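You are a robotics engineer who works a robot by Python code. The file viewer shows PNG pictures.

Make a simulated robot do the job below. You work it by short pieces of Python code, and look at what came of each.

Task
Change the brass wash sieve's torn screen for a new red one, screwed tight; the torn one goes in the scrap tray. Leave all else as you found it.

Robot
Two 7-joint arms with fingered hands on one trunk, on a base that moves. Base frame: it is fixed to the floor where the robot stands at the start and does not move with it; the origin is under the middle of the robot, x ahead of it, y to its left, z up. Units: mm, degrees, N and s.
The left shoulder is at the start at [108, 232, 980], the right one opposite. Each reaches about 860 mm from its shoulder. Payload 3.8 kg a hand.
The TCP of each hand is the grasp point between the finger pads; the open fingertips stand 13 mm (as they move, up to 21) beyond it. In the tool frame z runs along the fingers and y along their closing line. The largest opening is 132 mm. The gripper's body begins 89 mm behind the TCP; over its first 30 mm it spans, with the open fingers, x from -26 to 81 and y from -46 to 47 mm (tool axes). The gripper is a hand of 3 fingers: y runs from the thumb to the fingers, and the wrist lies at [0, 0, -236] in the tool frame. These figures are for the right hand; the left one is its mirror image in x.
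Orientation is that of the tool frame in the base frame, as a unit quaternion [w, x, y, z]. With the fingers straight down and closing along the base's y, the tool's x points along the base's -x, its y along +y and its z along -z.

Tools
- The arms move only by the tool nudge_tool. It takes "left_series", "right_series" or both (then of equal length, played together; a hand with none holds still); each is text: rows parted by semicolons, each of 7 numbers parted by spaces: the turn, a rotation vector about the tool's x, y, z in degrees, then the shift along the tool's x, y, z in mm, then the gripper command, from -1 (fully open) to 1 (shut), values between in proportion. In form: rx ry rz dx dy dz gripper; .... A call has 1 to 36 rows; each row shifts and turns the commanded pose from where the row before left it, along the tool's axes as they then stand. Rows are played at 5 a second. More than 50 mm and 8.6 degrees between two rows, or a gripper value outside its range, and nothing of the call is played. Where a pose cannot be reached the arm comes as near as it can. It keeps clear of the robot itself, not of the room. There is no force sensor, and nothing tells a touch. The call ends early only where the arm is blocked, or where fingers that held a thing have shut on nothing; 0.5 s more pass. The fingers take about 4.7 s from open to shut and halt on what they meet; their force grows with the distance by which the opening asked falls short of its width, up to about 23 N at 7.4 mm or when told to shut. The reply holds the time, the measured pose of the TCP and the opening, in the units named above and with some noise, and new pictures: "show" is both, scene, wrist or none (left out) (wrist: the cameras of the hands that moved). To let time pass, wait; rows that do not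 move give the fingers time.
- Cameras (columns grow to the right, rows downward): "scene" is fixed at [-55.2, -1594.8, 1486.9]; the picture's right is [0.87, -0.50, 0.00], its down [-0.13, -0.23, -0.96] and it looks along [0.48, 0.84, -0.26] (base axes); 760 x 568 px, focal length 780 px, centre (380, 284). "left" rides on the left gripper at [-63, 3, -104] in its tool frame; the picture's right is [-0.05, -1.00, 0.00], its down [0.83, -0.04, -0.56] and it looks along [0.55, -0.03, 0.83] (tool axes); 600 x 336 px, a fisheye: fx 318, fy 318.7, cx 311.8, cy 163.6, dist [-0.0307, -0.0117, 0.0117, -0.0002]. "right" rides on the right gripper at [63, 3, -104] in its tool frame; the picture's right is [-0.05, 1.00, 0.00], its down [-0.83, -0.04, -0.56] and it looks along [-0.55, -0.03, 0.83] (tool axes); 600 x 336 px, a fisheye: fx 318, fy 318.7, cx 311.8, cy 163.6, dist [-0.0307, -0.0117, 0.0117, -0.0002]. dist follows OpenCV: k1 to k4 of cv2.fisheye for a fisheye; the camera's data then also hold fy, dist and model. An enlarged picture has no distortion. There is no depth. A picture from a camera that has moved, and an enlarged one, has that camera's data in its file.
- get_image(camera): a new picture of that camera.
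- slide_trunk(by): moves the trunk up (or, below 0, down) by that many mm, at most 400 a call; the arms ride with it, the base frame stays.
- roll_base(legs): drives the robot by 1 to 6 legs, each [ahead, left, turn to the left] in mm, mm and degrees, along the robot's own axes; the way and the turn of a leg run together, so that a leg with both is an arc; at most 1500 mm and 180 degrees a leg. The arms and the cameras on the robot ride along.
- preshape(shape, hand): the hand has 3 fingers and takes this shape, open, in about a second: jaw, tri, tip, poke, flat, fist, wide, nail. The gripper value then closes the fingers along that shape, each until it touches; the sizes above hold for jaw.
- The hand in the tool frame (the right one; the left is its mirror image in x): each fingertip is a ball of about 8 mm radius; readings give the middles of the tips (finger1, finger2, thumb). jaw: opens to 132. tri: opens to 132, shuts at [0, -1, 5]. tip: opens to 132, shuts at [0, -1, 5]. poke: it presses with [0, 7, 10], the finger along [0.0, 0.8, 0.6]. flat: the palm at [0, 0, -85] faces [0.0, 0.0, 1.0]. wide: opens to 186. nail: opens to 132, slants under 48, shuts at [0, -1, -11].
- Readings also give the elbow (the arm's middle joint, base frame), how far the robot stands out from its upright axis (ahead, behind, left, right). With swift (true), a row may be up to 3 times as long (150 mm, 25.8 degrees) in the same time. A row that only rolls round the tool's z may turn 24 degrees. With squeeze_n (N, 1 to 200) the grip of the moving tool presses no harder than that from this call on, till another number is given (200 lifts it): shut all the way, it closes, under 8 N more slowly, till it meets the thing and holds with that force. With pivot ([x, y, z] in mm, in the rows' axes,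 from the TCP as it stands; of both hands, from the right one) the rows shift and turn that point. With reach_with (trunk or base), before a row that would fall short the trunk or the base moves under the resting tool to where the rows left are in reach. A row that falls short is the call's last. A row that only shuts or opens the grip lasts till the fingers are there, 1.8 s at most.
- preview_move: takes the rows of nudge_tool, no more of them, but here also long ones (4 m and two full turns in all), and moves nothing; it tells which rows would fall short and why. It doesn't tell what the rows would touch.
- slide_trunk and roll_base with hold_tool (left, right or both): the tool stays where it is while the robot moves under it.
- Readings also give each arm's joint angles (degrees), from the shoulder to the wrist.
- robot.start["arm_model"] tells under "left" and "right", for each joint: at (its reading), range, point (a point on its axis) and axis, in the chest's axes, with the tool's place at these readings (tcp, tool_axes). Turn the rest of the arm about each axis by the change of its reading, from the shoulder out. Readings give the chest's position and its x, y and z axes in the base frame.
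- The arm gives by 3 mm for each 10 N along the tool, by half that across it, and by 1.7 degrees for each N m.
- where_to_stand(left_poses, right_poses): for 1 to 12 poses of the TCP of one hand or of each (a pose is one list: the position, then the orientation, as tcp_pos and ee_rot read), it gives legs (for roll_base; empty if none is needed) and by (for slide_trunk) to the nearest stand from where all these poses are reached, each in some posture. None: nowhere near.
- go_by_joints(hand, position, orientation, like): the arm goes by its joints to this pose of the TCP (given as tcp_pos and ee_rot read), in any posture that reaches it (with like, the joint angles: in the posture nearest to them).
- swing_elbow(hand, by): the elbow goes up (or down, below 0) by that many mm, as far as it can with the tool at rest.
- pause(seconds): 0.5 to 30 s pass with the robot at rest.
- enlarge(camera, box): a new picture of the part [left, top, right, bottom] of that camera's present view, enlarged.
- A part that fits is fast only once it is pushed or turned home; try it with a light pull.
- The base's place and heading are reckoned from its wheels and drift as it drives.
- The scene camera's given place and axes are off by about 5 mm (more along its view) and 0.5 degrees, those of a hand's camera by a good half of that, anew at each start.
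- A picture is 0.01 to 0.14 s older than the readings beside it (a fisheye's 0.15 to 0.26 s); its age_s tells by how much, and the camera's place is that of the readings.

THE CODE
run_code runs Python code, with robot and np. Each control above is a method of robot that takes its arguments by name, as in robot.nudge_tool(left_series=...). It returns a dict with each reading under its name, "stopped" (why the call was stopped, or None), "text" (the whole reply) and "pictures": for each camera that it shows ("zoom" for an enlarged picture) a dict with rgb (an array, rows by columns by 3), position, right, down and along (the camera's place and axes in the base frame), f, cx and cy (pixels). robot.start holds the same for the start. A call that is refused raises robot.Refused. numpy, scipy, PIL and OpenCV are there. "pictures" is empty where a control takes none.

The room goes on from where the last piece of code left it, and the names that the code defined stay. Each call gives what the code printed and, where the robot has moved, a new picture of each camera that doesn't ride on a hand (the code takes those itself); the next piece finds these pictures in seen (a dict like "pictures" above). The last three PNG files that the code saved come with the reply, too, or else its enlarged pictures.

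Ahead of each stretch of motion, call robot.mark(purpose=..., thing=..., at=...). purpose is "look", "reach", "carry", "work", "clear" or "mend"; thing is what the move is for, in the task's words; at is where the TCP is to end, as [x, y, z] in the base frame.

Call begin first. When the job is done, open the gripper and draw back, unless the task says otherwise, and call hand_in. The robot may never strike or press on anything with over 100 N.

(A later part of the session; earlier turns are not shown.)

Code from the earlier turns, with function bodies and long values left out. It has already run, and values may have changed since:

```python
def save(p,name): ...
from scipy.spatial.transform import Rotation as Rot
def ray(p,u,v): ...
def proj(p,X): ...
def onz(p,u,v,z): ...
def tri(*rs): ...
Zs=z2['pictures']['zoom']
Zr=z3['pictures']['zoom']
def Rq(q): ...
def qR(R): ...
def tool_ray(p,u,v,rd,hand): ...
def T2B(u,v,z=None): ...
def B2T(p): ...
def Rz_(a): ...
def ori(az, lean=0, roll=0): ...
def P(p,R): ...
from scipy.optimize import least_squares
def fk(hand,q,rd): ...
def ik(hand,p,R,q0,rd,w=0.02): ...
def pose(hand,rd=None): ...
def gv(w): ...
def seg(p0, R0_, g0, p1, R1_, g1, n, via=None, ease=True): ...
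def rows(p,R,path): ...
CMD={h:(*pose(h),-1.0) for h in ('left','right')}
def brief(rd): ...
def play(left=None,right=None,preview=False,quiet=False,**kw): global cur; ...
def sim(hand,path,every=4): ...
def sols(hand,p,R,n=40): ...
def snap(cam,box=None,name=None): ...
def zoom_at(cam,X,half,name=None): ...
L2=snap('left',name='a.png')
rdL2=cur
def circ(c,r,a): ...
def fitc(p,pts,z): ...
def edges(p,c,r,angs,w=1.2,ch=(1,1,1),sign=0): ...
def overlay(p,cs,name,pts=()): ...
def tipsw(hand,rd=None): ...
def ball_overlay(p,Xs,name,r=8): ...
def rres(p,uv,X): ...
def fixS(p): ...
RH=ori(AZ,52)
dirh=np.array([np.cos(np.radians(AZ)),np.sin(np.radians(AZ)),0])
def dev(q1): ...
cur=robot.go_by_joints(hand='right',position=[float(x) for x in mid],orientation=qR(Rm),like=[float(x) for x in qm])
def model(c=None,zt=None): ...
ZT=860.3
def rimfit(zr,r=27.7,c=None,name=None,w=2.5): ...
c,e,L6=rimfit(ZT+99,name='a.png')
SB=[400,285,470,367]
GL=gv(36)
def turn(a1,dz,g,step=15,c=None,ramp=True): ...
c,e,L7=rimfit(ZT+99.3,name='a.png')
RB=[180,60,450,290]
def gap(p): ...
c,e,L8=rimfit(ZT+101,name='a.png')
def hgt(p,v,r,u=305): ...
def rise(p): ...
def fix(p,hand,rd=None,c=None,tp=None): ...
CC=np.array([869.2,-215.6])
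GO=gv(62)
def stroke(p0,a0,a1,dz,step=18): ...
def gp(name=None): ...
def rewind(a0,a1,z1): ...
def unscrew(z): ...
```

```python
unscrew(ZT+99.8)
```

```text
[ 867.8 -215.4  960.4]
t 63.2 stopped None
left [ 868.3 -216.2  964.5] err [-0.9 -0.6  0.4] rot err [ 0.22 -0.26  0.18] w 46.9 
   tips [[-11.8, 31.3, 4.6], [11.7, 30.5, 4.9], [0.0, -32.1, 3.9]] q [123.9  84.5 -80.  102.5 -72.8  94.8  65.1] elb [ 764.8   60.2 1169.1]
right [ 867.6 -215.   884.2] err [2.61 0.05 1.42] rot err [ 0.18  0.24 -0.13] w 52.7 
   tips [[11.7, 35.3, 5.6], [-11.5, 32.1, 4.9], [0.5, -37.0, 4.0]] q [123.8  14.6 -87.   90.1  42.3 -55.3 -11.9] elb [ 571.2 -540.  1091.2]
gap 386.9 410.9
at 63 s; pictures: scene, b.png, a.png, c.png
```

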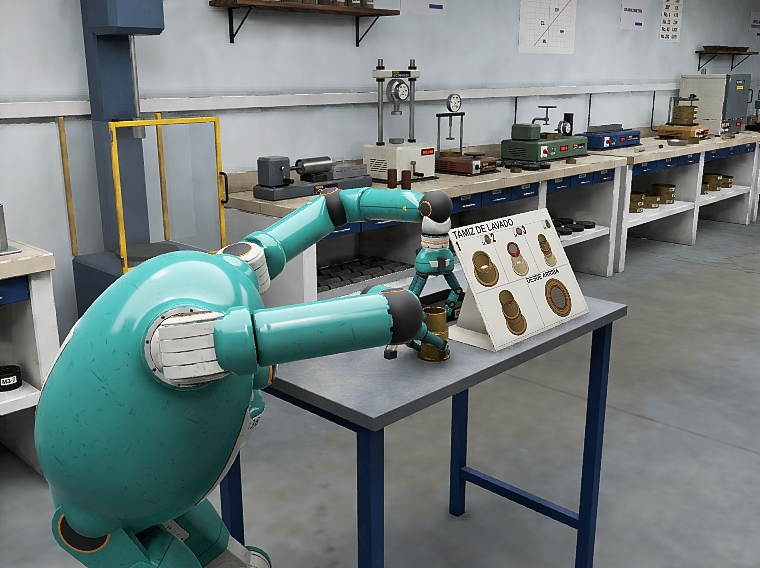

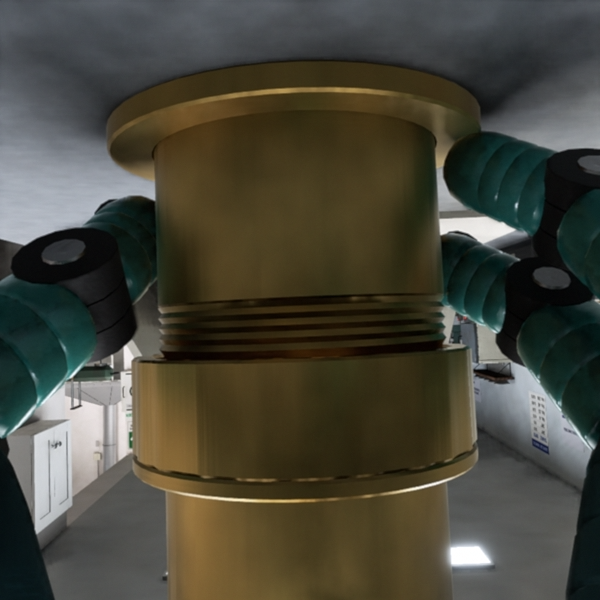

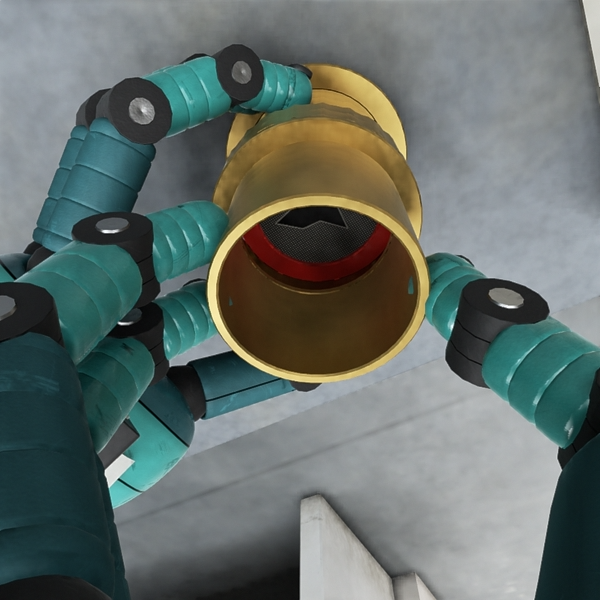

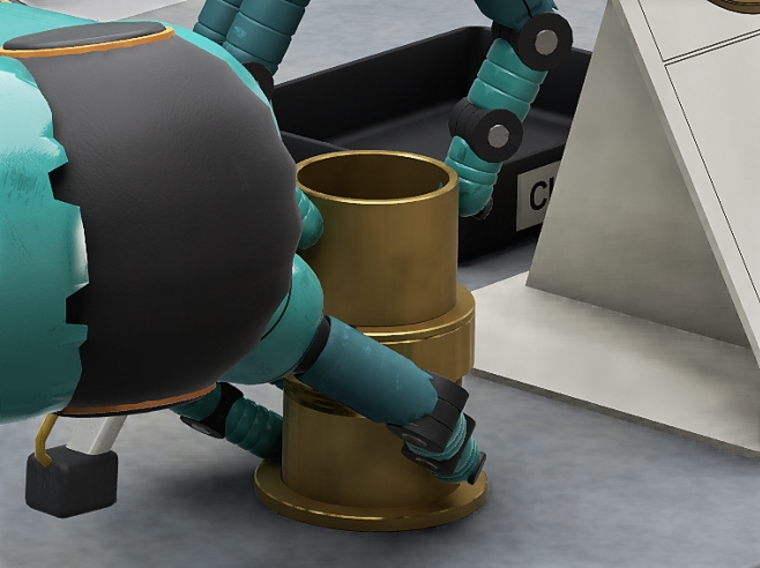

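```python
Lfree=snap('left',[150,20,470,300]);Rfree=snap('right',RB);Sfree=snap('scene',SB);CMDfree=CMD['left']
A_=fix(L6,'left',tp=(np.array([869.3,-216.1,954.3]),ori(-153)))
B_=fix(L7,'left',tp=(np.array([869.3,-216.1,955.0]),ori(-93)))
C_=fix(L8,'left',tp=(np.array([869.3,-215.6,956.6]),ori(80)))
tR=np.array([866.0,-215.4,883.0])
def toR(X): return RH.T@(X-tR)
for n,rs in dict(t3=[(A_,200,146),(B_,312,73)],t2=[(A_,141,67),(B_,387,1)],f3=[(A_,451,243),(C_,241,76)],f2=[(A_,528,195),(C_,135,114)]).items():
    X,e=tri(*[ray(*r_) for r_ in rs]);print(n,X,toR(X),e)
for (u,v,x) in [(112,225,-20),(0,308,-21),(504,298,-9)]:
    o,d=ray(C_,u,v);R=ori(80);o=R.T@(o-np.array([869.3,-215.6,956.6]));d=R.T@d;print(o+d*(x-o[0])/d[0])
d=(np.array([768,156,880])-Zr['position'])@Zr['along'];s=d/Zr['f'];print('screen dia',(449-311)*s,'spigot',(439-322)*s,'flange h',(304-285)*s/0.95,'spigot h',(314-304+3)*s/0.95,'board',(417-395)*s/.95*0.96)
```

```text
t3 [ 870.92 -258.94  900.88] [ -9.15 -43.07 -17.33] [0.8, 0.8]
t2 [ 852.63 -278.54  922.66] [-12.01 -56.47 -49.03] [1.5, 1.5]
f3 [ 853.42 -171.25  911.14] [-22.71  45.9  -16.63] [1.4, 1.4]
f2 [ 826.53 -173.45  931.72] [-22.71  51.66 -50.08] [0.5, 0.5]
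[-20.    46.14 -12.28]
[-21.    52.1  -45.97]
[ -9.   -39.34 -17.14]
screen dia 56.41857088510259 spigot 47.83313618519567 flange h 8.176604476101824 spigot h 5.59451885206967 board 9.088941396593183
at 63 s; pictures: 134_zoom.png, 135_zoom.png, 136_zoom.png
```

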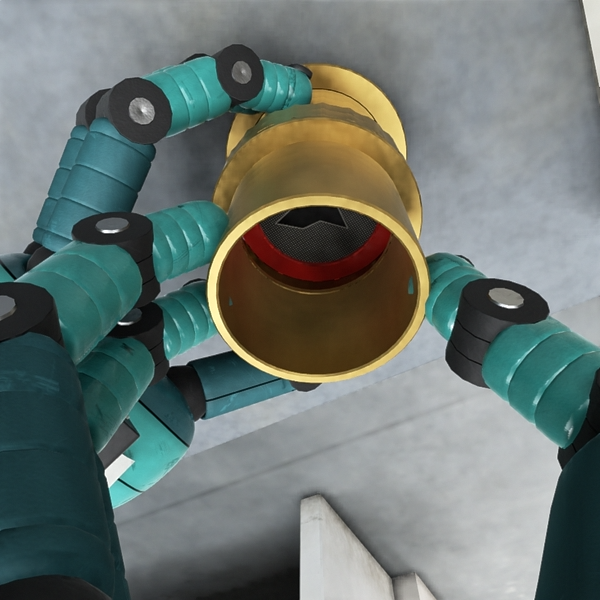

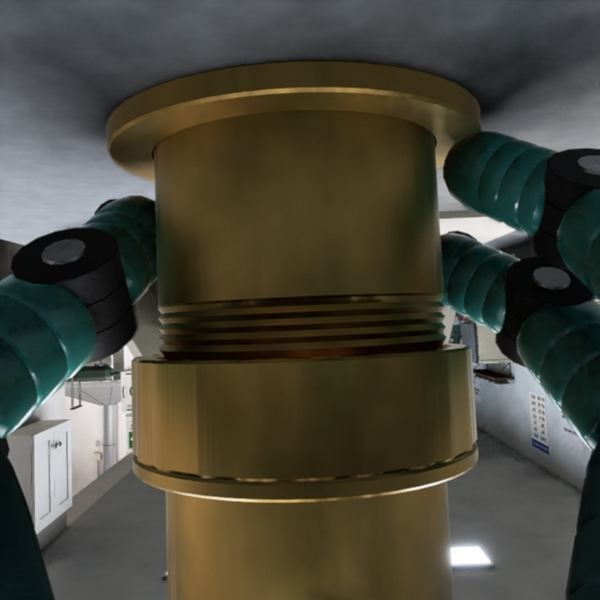

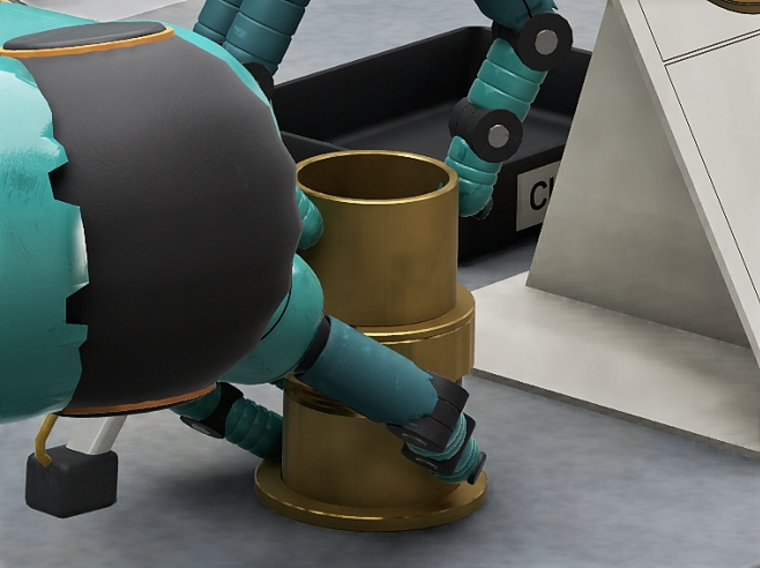

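```python
def handpts(p,R,w,side):
    e=(w-52)/2;P_=[];r_=[]
    ch=[[(x,33.5+e,5,8),(x,46+0.75*e,-16,9),(x,52+0.3*e,-50,10),(x,33,-90,10)] for x in(-12,12)]+[[(0,-35-e,4,8.5),(0,-43-0.85*e,-17,10),(0,-56.5-0.3*e,-49,11.5),(0,-30,-86,11.5)]]
    for c in ch:
        c=np.array(c,float)
        for i in range(3):
            for t in np.linspace(0,1,10): q=c[i]+(c[i+1]-c[i])*t;P_.append(q[:3]);r_.append(q[3])
    for x in(-12,0,12):
        for y in np.linspace(-30,30,9):
            for z in(-104,-115,-130): P_.append([x,y,z]);r_.append(18)
    for y in(-6,0,6):
        for z in range(-106,-136,-4): P_.append([-44*side,y,z]);r_.append(3)
    P_.append([68*side,3,-112]);r_.append(18)
    return p+np.array(P_)@R.T,np.array(r_)
PR,rR=handpts(tR,RH,52,1)
def clr(p,R,w):
    A,ra=handpts(np.array(p,float),R,w,-1);return round(float((np.linalg.norm(A[:,None]-PR[None],axis=2)-ra[:,None]-rR[None]).min()),1)
for az in range(-180,181,10): print(az,clr(np.r_[CC,ZT+54],ori(az),52),clr(np.r_[CC,ZT+54],ori(az),66),clr(np.r_[CC,ZT+56],ori(az),66))
```

```text
-180 1.6 -3.9 -2.6
-170 -0.9 -4.4 -2.7
-160 -2.7 -6.4 -4.7
-150 -2.4 -8.5 -7.3
-140 -1.6 -7.7 -6.9
-130 0.3 -5.1 -4.4
-120 0.2 -4.5 -3.9
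-110 -0.1 -4.1 -3.4
-100 -1.4 -3.1 -2.5
-90 -5.0 -6.9 -6.2
-80 -6.9 -8.9 -8.1
-70 -7.0 -9.0 -8.3
-60 -5.9 -7.9 -7.2
-50 -3.0 -4.9 -4.2
-40 1.5 -0.1 0.4
-30 5.2 1.3 2.1
-20 1.8 -2.6 -1.5
-10 -1.4 -4.2 -2.8
0 -3.2 -5.6 -4.0
10 -3.1 -8.3 -7.1
20 -3.3 -8.7 -7.8
30 -2.7 -7.7 -6.7
40 -3.3 -7.7 -6.2
50 -3.3 -8.8 -7.9
60 -3.0 -7.7 -6.8
70 -2.0 -7.0 -6.6
80 -1.3 -5.5 -5.4
90 -2.5 -4.7 -4.5
100 -2.4 -4.8 -4.6
110 -1.9 -4.3 -4.1
120 -2.7 -5.0 -4.8
130 -1.8 -3.9 -3.8
140 0.6 -1.6 -1.4
150 0.1 -4.5 -3.1
160 0.5 -3.8 -2.2
170 2.9 -0.2 0.9
180 1.6 -3.9 -2.6
at 63 s; pictures: none, as the robot has not moved
```

```python
for az in (-38,-35,-32,-29):
    print(az,[(ln,clr(np.r_[CC,ZT+54],ori(az,-ln),52),clr(np.r_[CC,ZT+54],ori(az,-ln),64)) for ln in(0,3,6)])
PARK=T2B(310,305);print(PARK)
p0=CMD['left'][0]
pl=[(p0+[0,0,d],ori(80),GL) for d in(3,9,20,36)]
pl+=seg(*pl[-1],np.r_[PARK,945],ori(5),GL,13,via=np.r_[(CC+PARK)/2+0.3*(PARK-CC),1065])
print([clr(p,R,52) for p,R,g in pl]);print(np.array([p for p,R,g in pl]))
def clr_obj(c,r,z0,z1):
    dr=np.maximum(np.linalg.norm(PR[:,:2]-c[:2],axis=1)-r,0);dz=np.maximum(np.maximum(z0-PR[:,2],PR[:,2]-z1),0);return round(float((np.hypot(dr,dz)-rR).min()),1)
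print([clr_obj(p,33.3,p[2]-59,p[2]-39) for p,R,g in pl])
play(left=pl,preview=True)
```

```text
-38 [(0, 2.7, 1.4), (3, 4.4, 1.6), (6, 5.9, 1.6)]
-35 [(0, 4.8, 1.7), (3, 6.2, 1.7), (6, 6.2, 1.7)]
-32 [(0, 5.9, 1.8), (3, 6.3, 1.9), (6, 6.5, 2.1)]
-29 [(0, 4.9, 1.9), (3, 5.2, 2.1), (6, 5.6, 2.2)]
[809.27 -47.88]
[1.3, 2.7, 7.9, 16.1, 21.4, 35.6, 50.4, 65.1, 81.8, 88.6, 86.8, 83.9, 80.6, 77.7, 75.8, 74.6, 73.1]
[[ 869.2  -215.6   967.1 ]
 [ 869.2  -215.6   973.1 ]
 [ 869.2  -215.6   984.1 ]
 [ 869.2  -215.6  1000.1 ]
 [ 864.78 -203.24 1005.78]
 [ 859.19 -187.6  1012.03]
 [ 852.86 -169.87 1017.66]
 [ 846.18 -151.18 1021.57]
 [ 839.53 -132.57 1022.87]
 [ 833.21 -114.87 1020.99]
 [ 827.45  -98.76 1015.7 ]
 [ 822.43  -84.7  1007.15]
 [ 818.22  -72.94  995.86]
 [ 814.86  -63.53  982.72]
 [ 812.31  -56.37  968.92]
 [ 810.48  -51.25  955.85]
 [ 809.27  -47.88  945.  ]]
[5.4, 9.3, 15.0, 23.4, 17.5, 15.1, 17.8, 23.8, 31.1, 38.0, 44.7, 52.3, 60.1, 68.3, 75.6, 81.1, 85.6]
every row is in reach
left fingertips at the last pose, as now bent (base frame): [[818.0, -16.0, 940.0], [794.0, -18.0, 940.0], [812.0, -80.0, 941.0]]
at 63 s; pictures: scene
```

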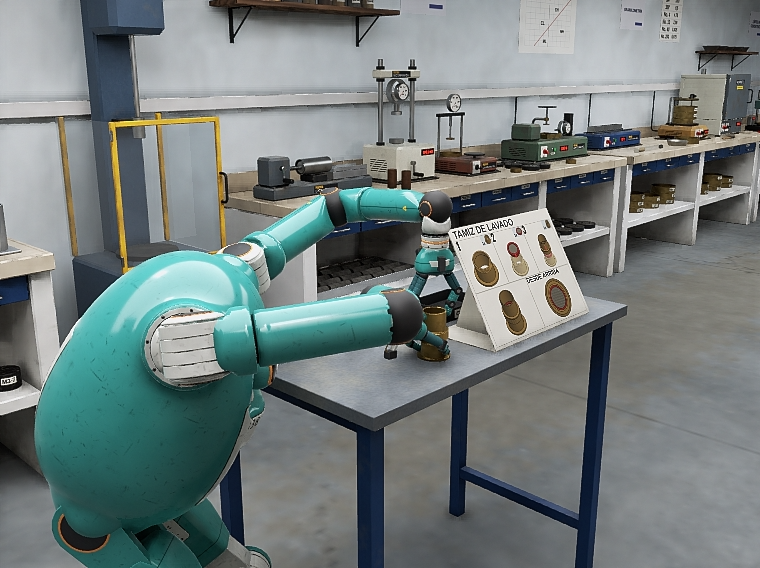

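```python
robot.mark(purpose='carry',thing='top of the brass wash sieve',at=[float(PARK[0]),float(PARK[1]),919.5])
play(left=pl[:4])
Rb=snap('right',RB,'b.png');snap('left',[150,0,470,280],'a.png');Sb=snap('scene',SB,'c.png')
```

```text
t 65.1 stopped None
left [ 868.3 -216.8 1000.1] err [-0.9 -1.2  0. ] rot err [ 0.15 -0.18 -0.14] w 46.9 
   tips [[-11.8, 31.3, 4.6], [11.7, 30.5, 4.9], [0.0, -32.1, 3.9]] q [126.8  83.8 -77.9  99.7 -71.   99.8  64.4] elb [ 763.6   59.4 1179.3]
right [ 867.6 -215.   884.2] err [2.61 0.05 1.42] rot err [ 0.18  0.24 -0.13] w 52.7 
   tips [[11.7, 35.3, 5.6], [-11.5, 32.1, 4.9], [0.5, -37.0, 4.0]] q [123.8  14.6 -87.   90.2  42.3 -55.3 -11.9] elb [ 571.2 -540.  1091.2]
at 65 s; pictures: scene, b.png, a.png, c.png
```

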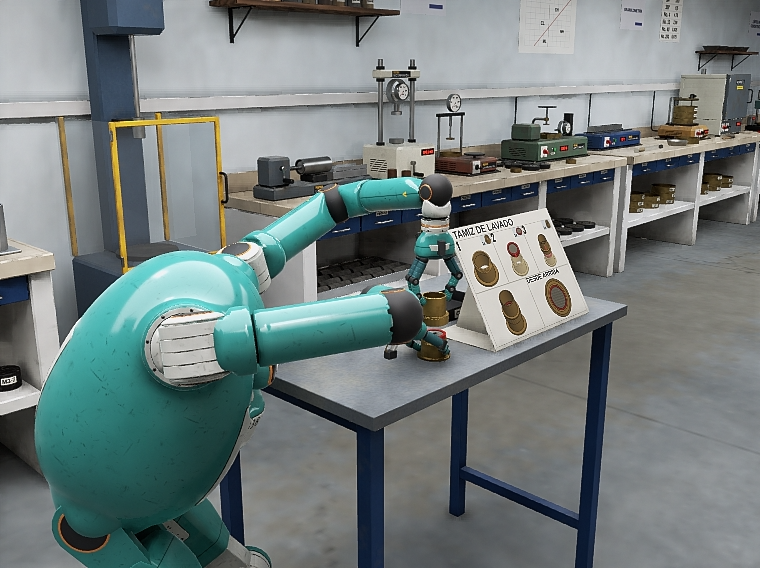

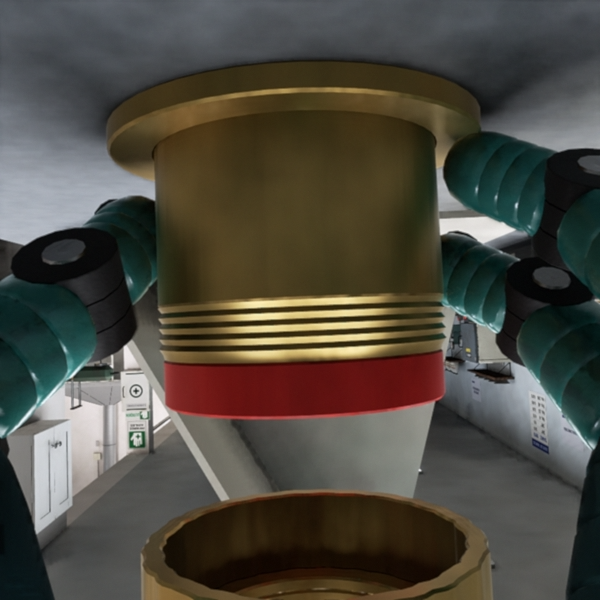

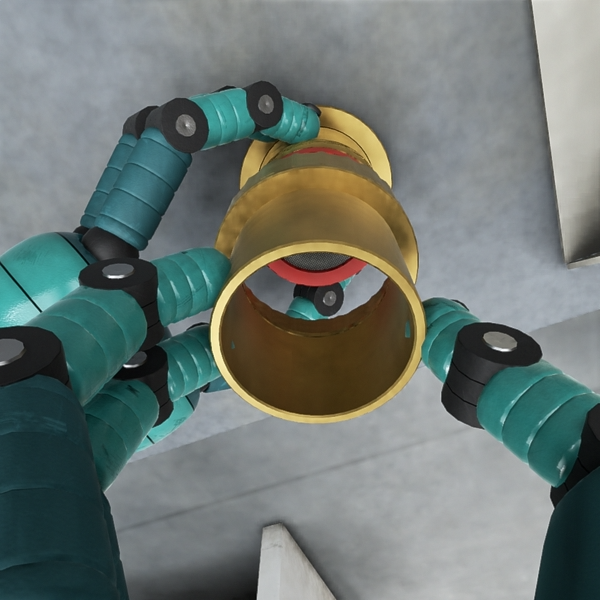

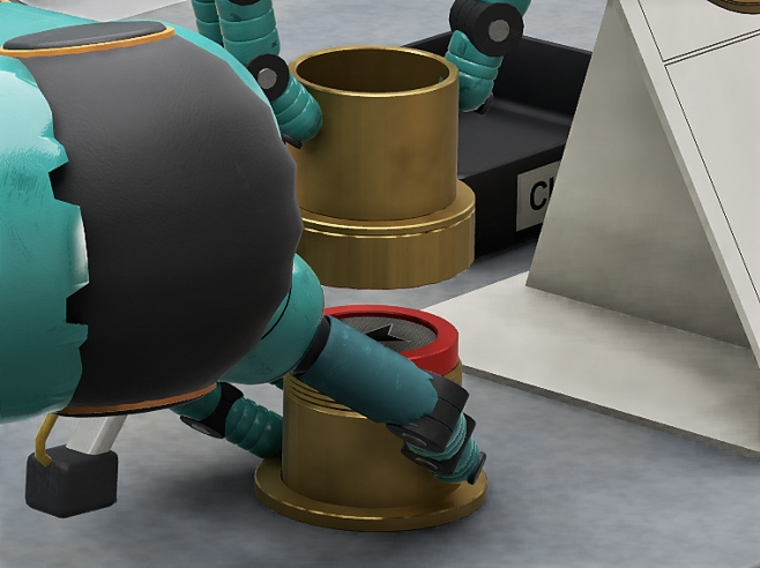

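```python
def hgt(p,v,r,u=305):
    q=fix(p,'right',tp=(tR,RH));o,d=ray(q,u,v);s=((np.r_[CC,0]-o)@dirh-r)/(d@dirh);return round((o+s*d)[2],1)
print('table',hgt(Rb,60,37.8),'base top',hgt(Rb,362,28.5),'screen top',hgt(Rb,414,28),'collar',hgt(Rfree,358,33))
hcol=hgt(Rfree,358,33)-hgt(Rb,60,37.8);zpark=964.1-hcol-0.3;print(hcol,zpark)
pl2=pl[4:]+[(np.r_[PARK,z],ori(5),GL) for z in(934,926,921.5,zpark)]
play(left=pl2)
Sp=zoom_at('scene',np.r_[PARK,900],70,'c.png');Lp=snap('left',[150,20,470,300],'a.png');snap('right',name='b.png');
```

```text
table 860.8 base top 906.6 screen top 914.9 collar 905.7
44.90000000000009 918.9
t 68.8 stopped None
left [808.9 -47.8 917.3] err [-0.37  0.08 -1.6 ] rot err [0.11 0.   0.16] w 46.9 
   tips [[-11.8, 31.3, 4.6], [11.7, 30.5, 4.9], [0.0, -32.1, 3.9]] q [116.5 117.7 -82.7 125.3 -73.1  87.4 -22.9] elb [ 643.3  203.6 1162.1]
right [ 867.6 -215.   884.2] err [2.61 0.05 1.42] rot err [ 0.18  0.24 -0.13] w 52.7 
   tips [[11.7, 35.3, 5.6], [-11.5, 32.1, 4.9], [-0.3, -34.7, 4.5]] q [124.   14.6 -86.9  90.2  42.4 -55.3 -12. ] elb [ 571.2 -540.  1091.2]
at 69 s; pictures: scene, c.png, a.png, b.png
```

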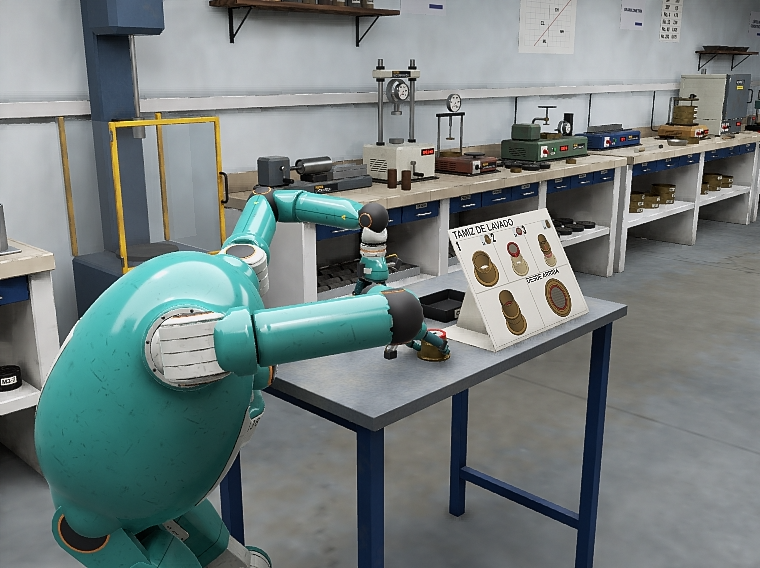

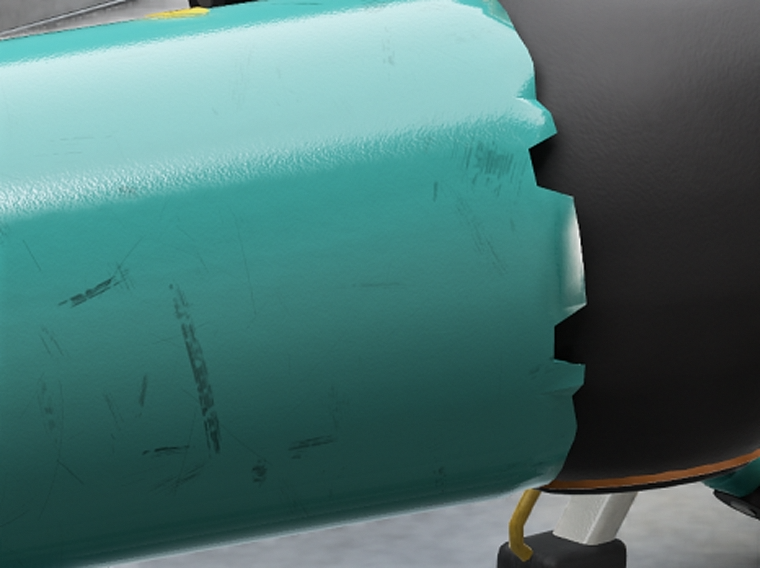

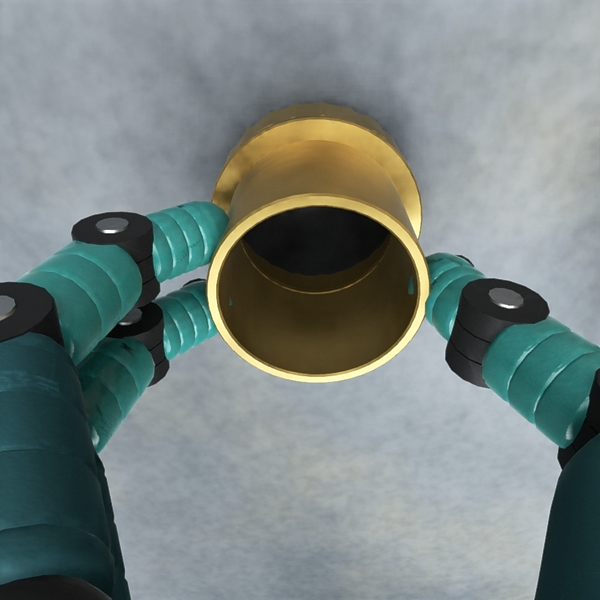

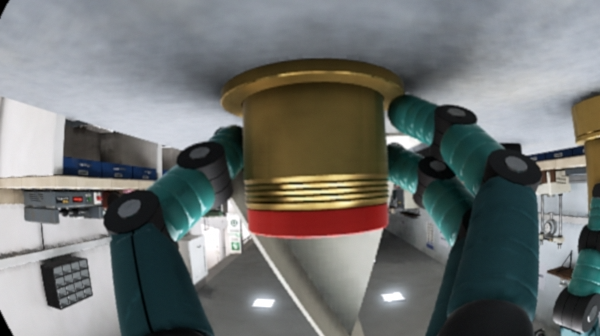

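```python
Rpk=snap('right',[520,60,600,180])
robot.mark(purpose='clear',thing='top of the brass wash sieve',at=[float(PARK[0]),float(PARK[1]),950])
G66=gv(66);p0=CMD['left'][0]
RS=ori(-33);ps=np.r_[CC,915.5]
pl=[(p0,ori(5),G66)]+[(p0+[0,0,d],ori(5),G66) for d in(8,22)]
pl+=seg(*pl[-1],ps+[4,1,60],RS,G66,10,via=[850,-90,1060])+[(ps+[2,0,42],RS,G66),(ps+[0,0,28],RS,G66)]
print([clr(p,R,66) for p,R,g in pl],[clr(ps+[0,0,d],RS,65) for d in(20,10,5,0)])
play(left=pl,preview=True)
```

```text
[58.4, 61.1, 65.9, 65.8, 65.2, 66.3, 67.3, 63.4, 54.2, 38.1, 27.3, 22.2, 25.2, 17.6, 11.9] [9.4, 5.6, 3.7, 1.8]
every row is in reach
left fingertips at the last pose, as now bent (base frame): [[896.0, -196.0, 938.0], [876.0, -183.0, 938.0], [852.0, -243.0, 939.0]]
at 69 s; pictures: scene, 150_zoom.png
```

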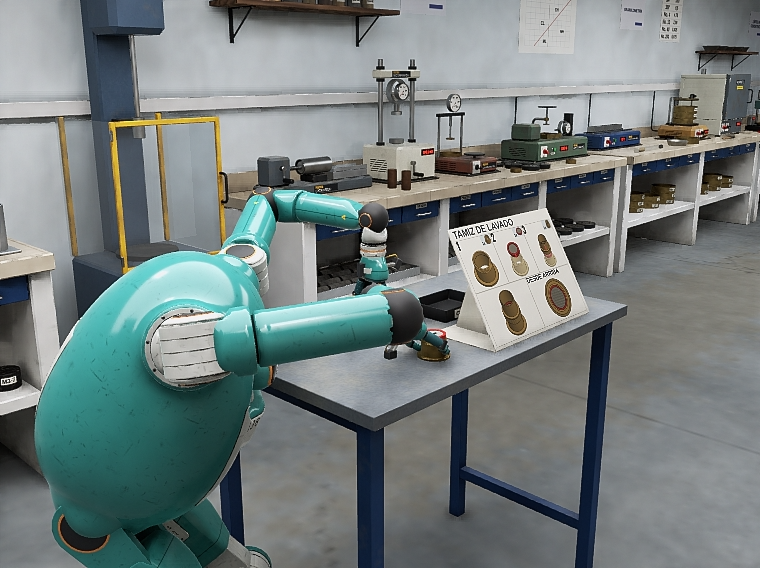

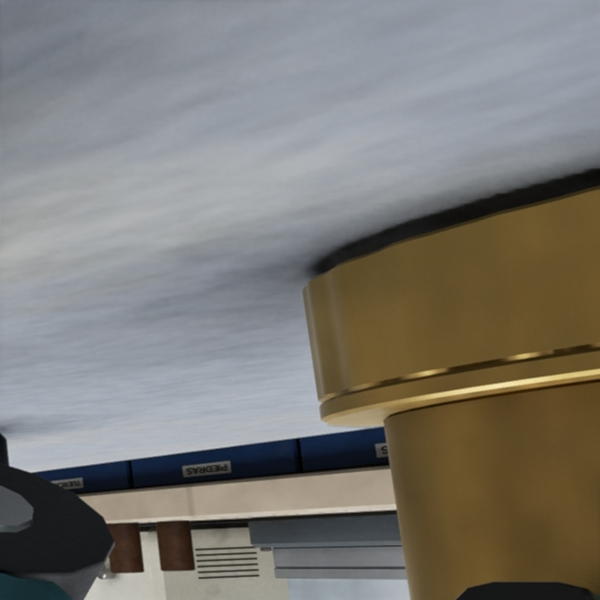

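```python
robot.mark(purpose='carry',thing='top of the brass wash sieve',at=[float(PARK[0]),float(PARK[1]),917.2])
p0=p0-[0,0,1.7]
play(left=[(p0,ori(5),GL),(p0,ori(5),G66)],quiet=True);ppark=p0.copy();print(pose('left')[0])
snap('right',[520,60,600,180],'b.png');Lp=snap('left',[150,20,470,300])
robot.mark(purpose='reach',thing='torn screen',at=[float(x) for x in ps])
play(left=pl[1:])
def ringfit(c,z,name=None,r=28,box=[150,20,470,300],tp=None,w=4):
    L=fix(snap('left',box),'left',tp=tp or CMD['left'][:2]);R=CMD['left'][1];a0=np.degrees(np.arctan2(R[1,0],R[0,0]))
    for ww in(w,1.5):
        e=edges(L,np.r_[c,z],r,a0+np.r_[-80:81:4],w=ww,ch=(1,-1.3,0.3),sign=-1)
        X=np.array([onz(L,u,v,z)[:2] for u,v in e])
        s=least_squares(lambda x:np.linalg.norm(X-x,axis=1)-r,c,loss='soft_l1',f_scale=0.2);c=s.x
    if name: overlay(L,[(np.r_[c,z],r)],name)
    return c,round(float(np.median(abs(s.fun))),2),fitc(L,e,z)
print(ringfit(CC,914.6,'a.png'));snap('scene',SB,'c.png');
```

```text
[808.4 -48.7 916.8]
t 73.3 stopped None
left [ 868.8 -216.7  944. ] err [-0.4 -1.1  0.5] rot err [ 0.04 -0.25  0.01] w 65.0 
   tips [[-11.9, 41.0, 5.6], [12.1, 40.6, 5.2], [0.1, -42.0, 3.8]] q [119.1  84.4 -77.1 103.7 -74.8  93.3 -47.4] elb [ 770.5   63.8 1156.4]
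right [ 867.6 -215.   884.2] err [2.61 0.05 1.42] rot err [ 0.18  0.24 -0.13] w 52.7 
   tips [[11.7, 35.3, 5.6], [-11.5, 32.1, 4.9], [-0.3, -34.7, 4.5]] q [123.8  14.6 -87.   90.1  42.3 -55.3 -11.9] elb [ 571.2 -540.  1091.2]
(array([ 869.17, -213.32]), 0.11, (array([ 869.49, -213.54,   28.3 ]), 0.08))
at 73 s; pictures: scene, b.png, a.png, c.png
```

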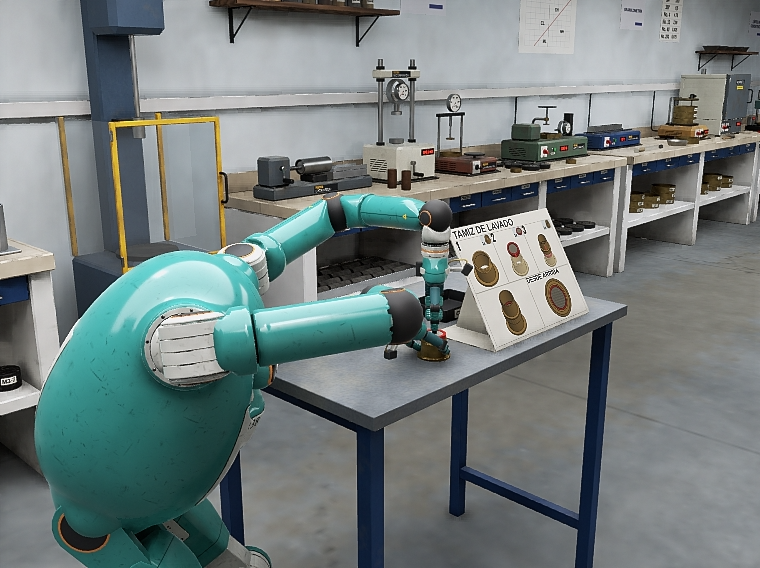

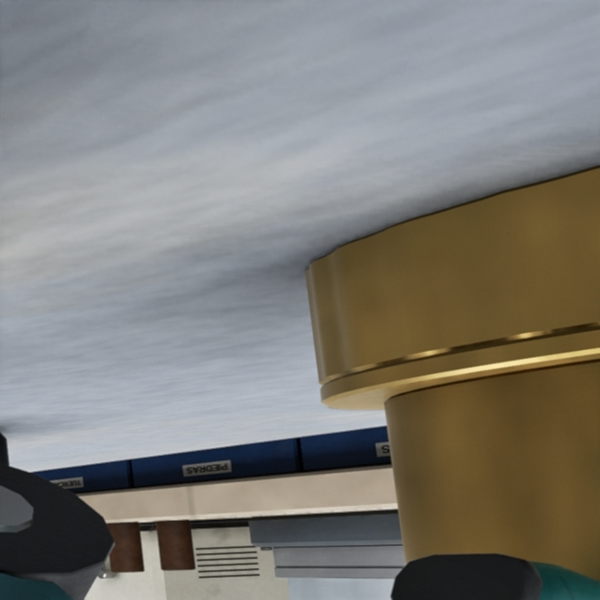

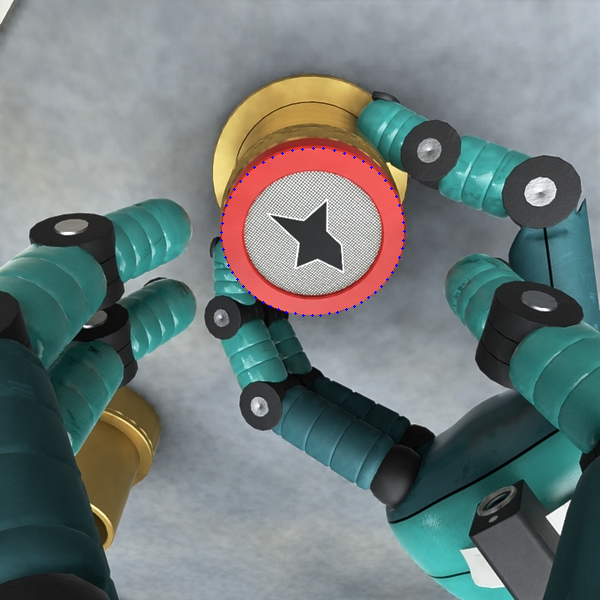

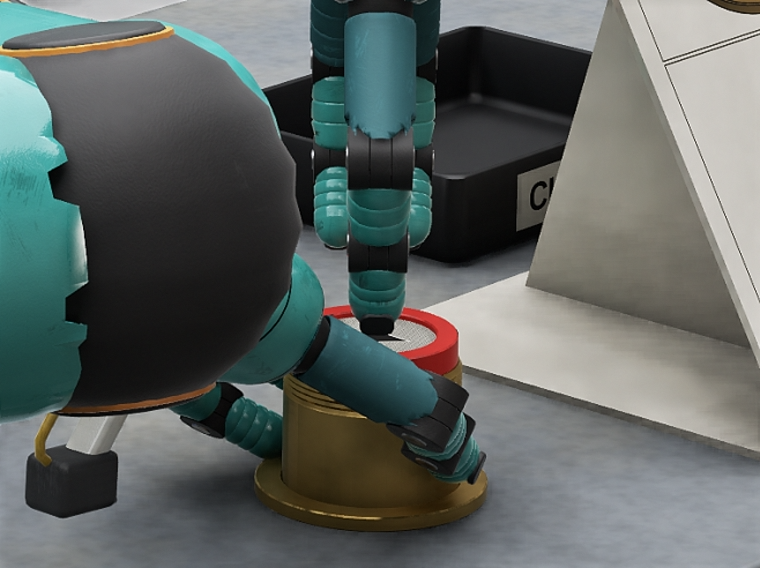

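```python
ps=np.array([868.9,-214.1,915.6])
play(left=seg(*CMD['left'],ps,RS,G66,4))
Rs=snap('right',RB,'b.png');print(ringfit(ps[:2],914.6,'a.png'));snap('scene',SB,'c.png')
L2c=fix(L2,'left',rdL2)
print([B2T(onz(L2c,u,v,890)) for u,v in [(349,254),(427,273),(369,326),(301,315)]],[B2T(onz(fixS(Zs),u,v,890)) for (u,v) in [(186,131),(424,196),(437,55)]])
```

```text
t 74.5 stopped None
left [ 868.9 -214.2  916. ] err [ 0.  -0.1  0.4] rot err [ 0.04 -0.25  0.01] w 65.0 
   tips [[-11.9, 41.0, 5.6], [12.1, 40.6, 5.2], [0.1, -42.0, 3.8]] q [115.9  84.7 -77.8 105.5 -76.8  89.8 -47. ] elb [ 766.7   68.6 1145. ]
right [ 867.6 -215.   884.2] err [2.61 0.05 1.42] rot err [ 0.18  0.24 -0.13] w 52.7 
   tips [[11.7, 35.3, 5.6], [-11.5, 32.1, 4.9], [-0.3, -34.7, 4.5]] q [123.8  14.6 -87.   90.1  42.3 -55.3 -11.9] elb [ 571.2 -540.  1091.2]
(array([ 869.43, -214.98]), 0.07, (array([ 869.5 , -215.03,   28.06]), 0.06))
[array([528.22, 254.06]), array([533.04, 382.29]), array([700.31, 379.99]), array([698.68, 252.92])] [array([533.42, 392.37]), array([531.8, 261.7]), array([698.83, 390.5 ])]
at 75 s; pictures: scene, b.png, a.png, c.png
```

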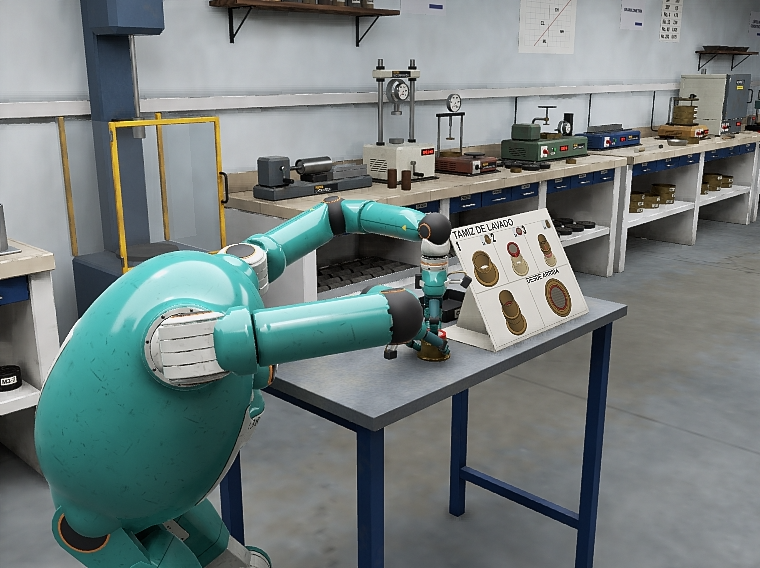

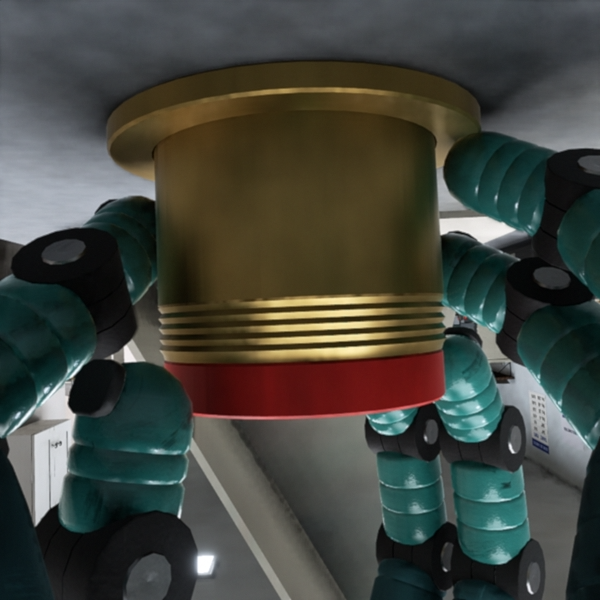

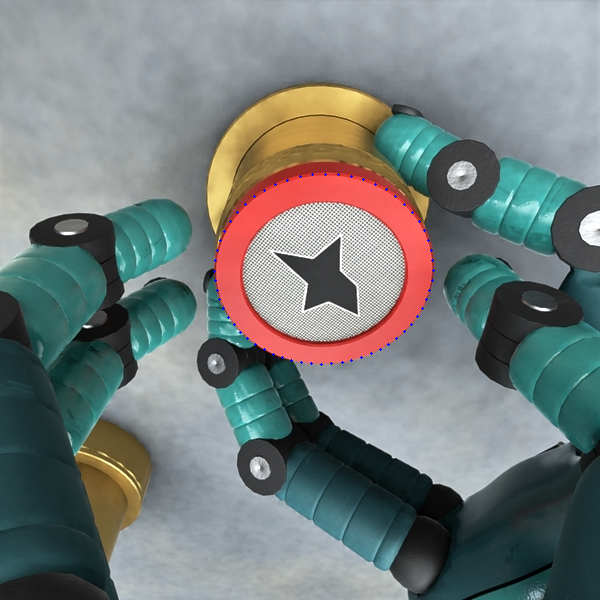

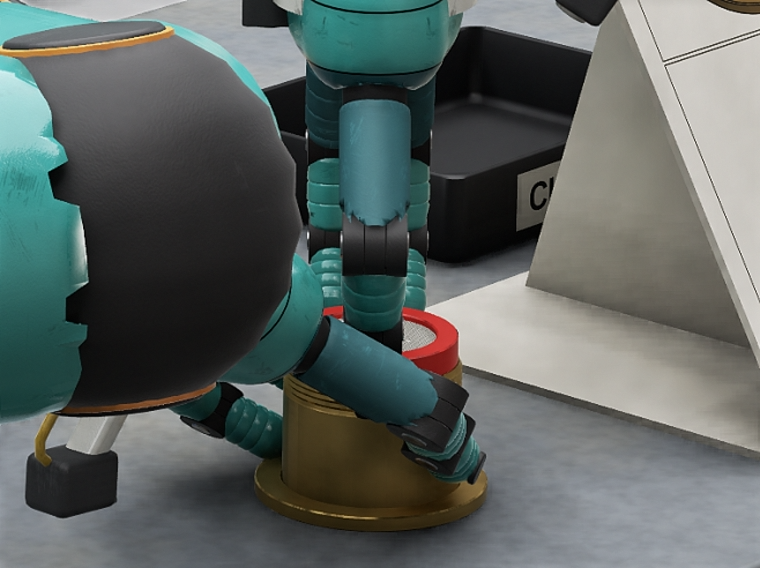

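```python
ps=np.array([869.0,-214.8,913.4])
robot.mark(purpose='reach',thing='torn screen',at=[float(x) for x in ps])
play(left=[(ps,RS,gv(60)),(ps,RS,gv(56)),(ps,RS,gv(42))],squeeze_n=12)
snap('right',RB,'a.png');print(ringfit(ps[:2],914.6))
ptray=T2B(603,320,875)
robot.mark(purpose='carry',thing='torn screen',at=[float(x) for x in ptray])
GS=gv(42)
if 45<cur['left_gripper_width']<57:
    play(left=[(ps+[0,0,d],RS,GS) for d in(2,6,13,24)])
    Rl=snap('right',RB,'b.png');print(ringfit(ps[:2],914.6+24,'c.png'))
```

```text
t 76.3 stopped None
left [ 868.8 -214.5  913.2] err [-0.2  0.3 -0.2] rot err [-0.07 -0.22  0.01] w 48.5 
   tips [[-12.2, 32.3, 5.2], [11.9, 31.7, 5.0], [-0.4, -33.6, 3.8]] q [115.7  84.7 -77.8 105.6 -76.9  89.6 -46.9] elb [ 766.7   68.6 1145. ]
right [ 867.6 -215.   884.2] err [2.61 0.05 1.42] rot err [ 0.18  0.24 -0.13] w 52.7 
   tips [[11.7, 35.3, 5.6], [-11.5, 32.1, 4.9], [-0.3, -34.7, 4.5]] q [123.8  14.6 -87.   90.1  42.3 -55.3 -11.9] elb [ 571.2 -540.  1091.2]
(array([ 868.73, -213.55]), 0.13, (array([ 869.44, -213.97,   28.67]), 0.05))
t 77.6 stopped None
left [ 868.2 -215.9  936.4] err [-0.8 -1.1 -1. ] rot err [-0.07 -0.22  0.01] w 48.2 
   tips [[-12.2, 32.3, 5.2], [11.9, 31.7, 5.0], [-0.4, -33.6, 3.8]] q [119.8  84.8 -79.  104.3 -74.8  91.9 -47.4] elb [ 766.4   62.7 1155.8]
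right [ 867.6 -215.   884.2] err [2.61 0.05 1.42] rot err [ 0.18  0.24 -0.13] w 52.7 
   tips [[11.7, 35.3, 5.6], [-11.5, 32.1, 4.9], [-0.3, -34.7, 4.5]] q [124.   14.6 -86.9  90.2  42.4 -55.4 -12. ] elb [ 571.2 -540.  1091.2]
(array([ 868.43, -213.26]), 0.19, (array([ 869.19, -213.71,   28.72]), 0.06))
at 78 s; pictures: scene, a.png, b.png, c.png
```

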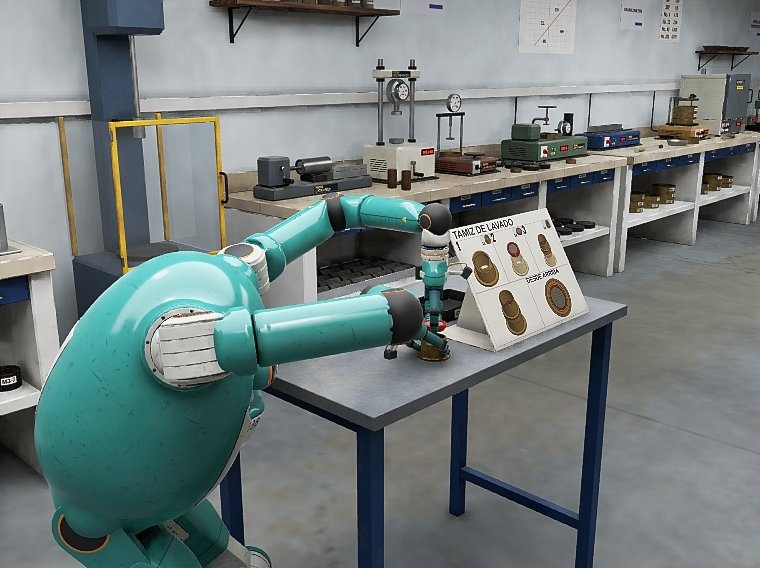

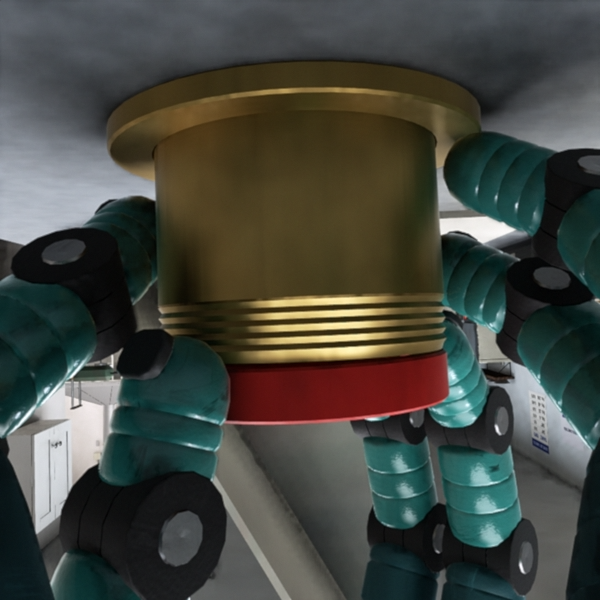

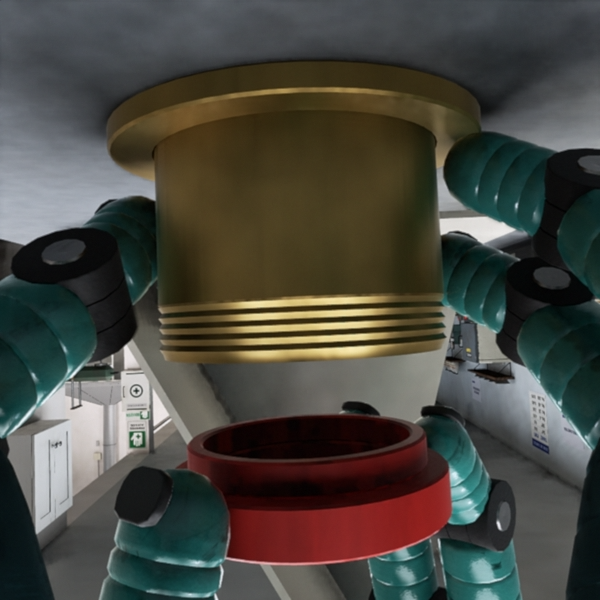

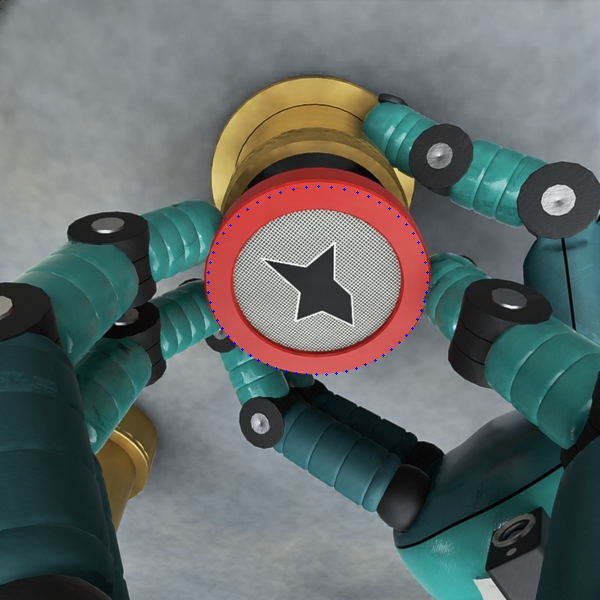

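```python
from scipy.interpolate import CubicSpline
from scipy.spatial.transform import Slerp
def spline(start,pts,R1_,g1,n):
    p0,R0_,g0=start;W=np.array([p0]+[np.array(p,float) for p in pts]);s=np.r_[0,np.cumsum(np.linalg.norm(np.diff(W,axis=0),axis=1))];cs=CubicSpline(s/s[-1],W,bc_type='natural')
    base=seg(p0,R0_,g0,W[-1],R1_,g1,n);o=[]
    for i,(p,R,g) in enumerate(base):
        t=(i+1)/n;t=0.4*t+0.6*(3*t*t-2*t**3);o.append((cs(t),R,g))
    return o
def lean(R,deg,azl): return Rot.from_rotvec(np.radians(-deg)*np.array([-np.sin(np.radians(azl)),np.cos(np.radians(azl)),0])).as_matrix()@R
for ln in(0,4,8):
    Rt=lean(ori(-40),ln,10)
    pl=spline(CMD['left'],[T2B(328,140,975),T2B(365,265,985),T2B(480,325,965),T2B(575,322,935),T2B(598,320,912)],Rt,GS,18)
    print(ln);play(left=pl+[(T2B(598,320,878),Rt,GS)],preview=True)
print([clr(p,R,52) for p,R,g in pl]);print([clr_obj(p,28,p[2]-13,p[2]+2) for p,R,g in pl]);print([B2T(p+R@[-68,3,-112]).round(0) for p,R,g in pl])
```

```text
0
every row is in reach
left fingertips at the last pose, as now bent (base frame): [[1110.0, 65.0, 872.0], [1092.0, 81.0, 872.0], [1059.0, 23.0, 873.0]]
4
every row is in reach
left fingertips at the last pose, as now bent (base frame): [[1111.0, 65.0, 875.0], [1092.0, 80.0, 874.0], [1060.0, 23.0, 872.0]]
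8
every row is in reach
left fingertips at the last pose, as now bent (base frame): [[1111.0, 65.0, 877.0], [1093.0, 81.0, 875.0], [1060.0, 23.0, 870.0]]
[19.5, 21.0, 25.3, 32.3, 45.2, 56.6, 70.5, 93.5, 118.8, 142.1, 163.0, 182.0, 198.9, 213.6, 224.4, 231.4, 236.3, 240.1]
[24.8, 32.0, 38.6, 46.2, 53.1, 62.2, 79.2, 103.7, 129.0, 153.3, 177.4, 200.5, 220.7, 237.6, 251.6, 262.5, 270.8, 277.0]
[array([368.,  81.]), array([371.,  85.]), array([373.,  94.]), array([376., 111.]), array([380., 136.]), array([386., 167.]), array([396., 199.]), array([411., 226.]), array([433., 247.]), array([460., 261.]), array([489., 270.]), array([518., 273.]), array([545., 274.]), array([570., 272.]), array([589., 270.]), array([604., 269.]), array([615., 268.]), array([622., 267.])]
at 78 s; pictures: scene
```

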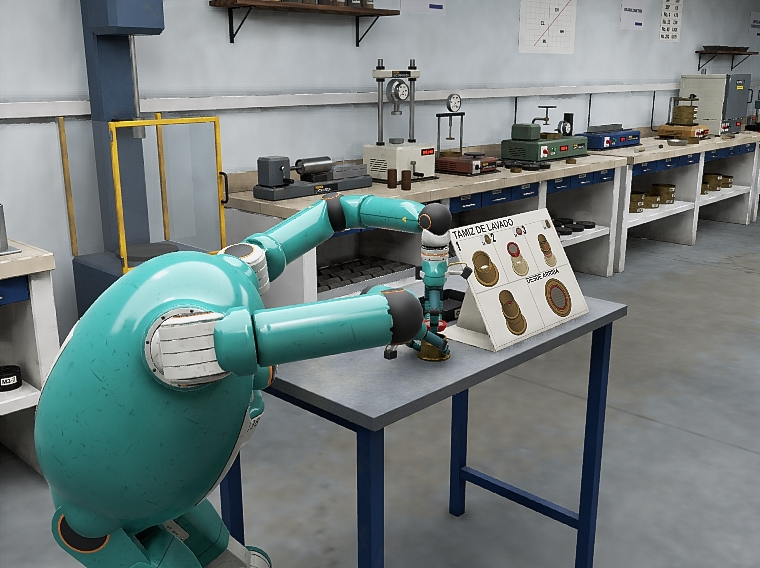

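```python
Rt=ori(-40)
pl=spline(CMD['left'],[T2B(324,142,975),T2B(352,270,985),T2B(475,332,965),T2B(575,323,935),T2B(598,320,910)],Rt,GS,18)
play(left=pl)
print(cur['chest position'])
Lt=fix(snap('left',[110,0,520,320]),'left',tp=CMD['left'][:2]);overlay(Lt,[(T2B(598,320,864),24)],'a.png',[T2B(u,v,890) for u in(531,699) for v in(255,386)])
St=snap('scene',[400,265,480,335],'c.png');snap('right',RB,'b.png');
```

```text
t 81.5 stopped None
left [1081.3   48.7  910.9] err [-0.02  0.88  0.9 ] rot err [0.08 0.22 0.12] w 48.2 
   tips [[-12.2, 32.3, 5.2], [11.9, 31.7, 5.0], [-0.4, -33.6, 3.8]] q [ 110.9   78.8  -84.4   29.1  -77.9   94.5 -125.5] elb [ 784.3   42.1 1118.8]
right [ 867.6 -215.   884.2] err [2.61 0.05 1.42] rot err [ 0.18  0.24 -0.13] w 52.7 
   tips [[11.7, 35.3, 5.6], [-11.5, 32.1, 4.9], [-0.3, -34.7, 4.5]] q [124.   14.6 -86.9  90.2  42.4 -55.4 -12. ] elb [ 571.2 -540.  1091.2]
[327.3, -247.2, 1062.6]
at 82 s; pictures: scene, a.png, c.png, b.png
```

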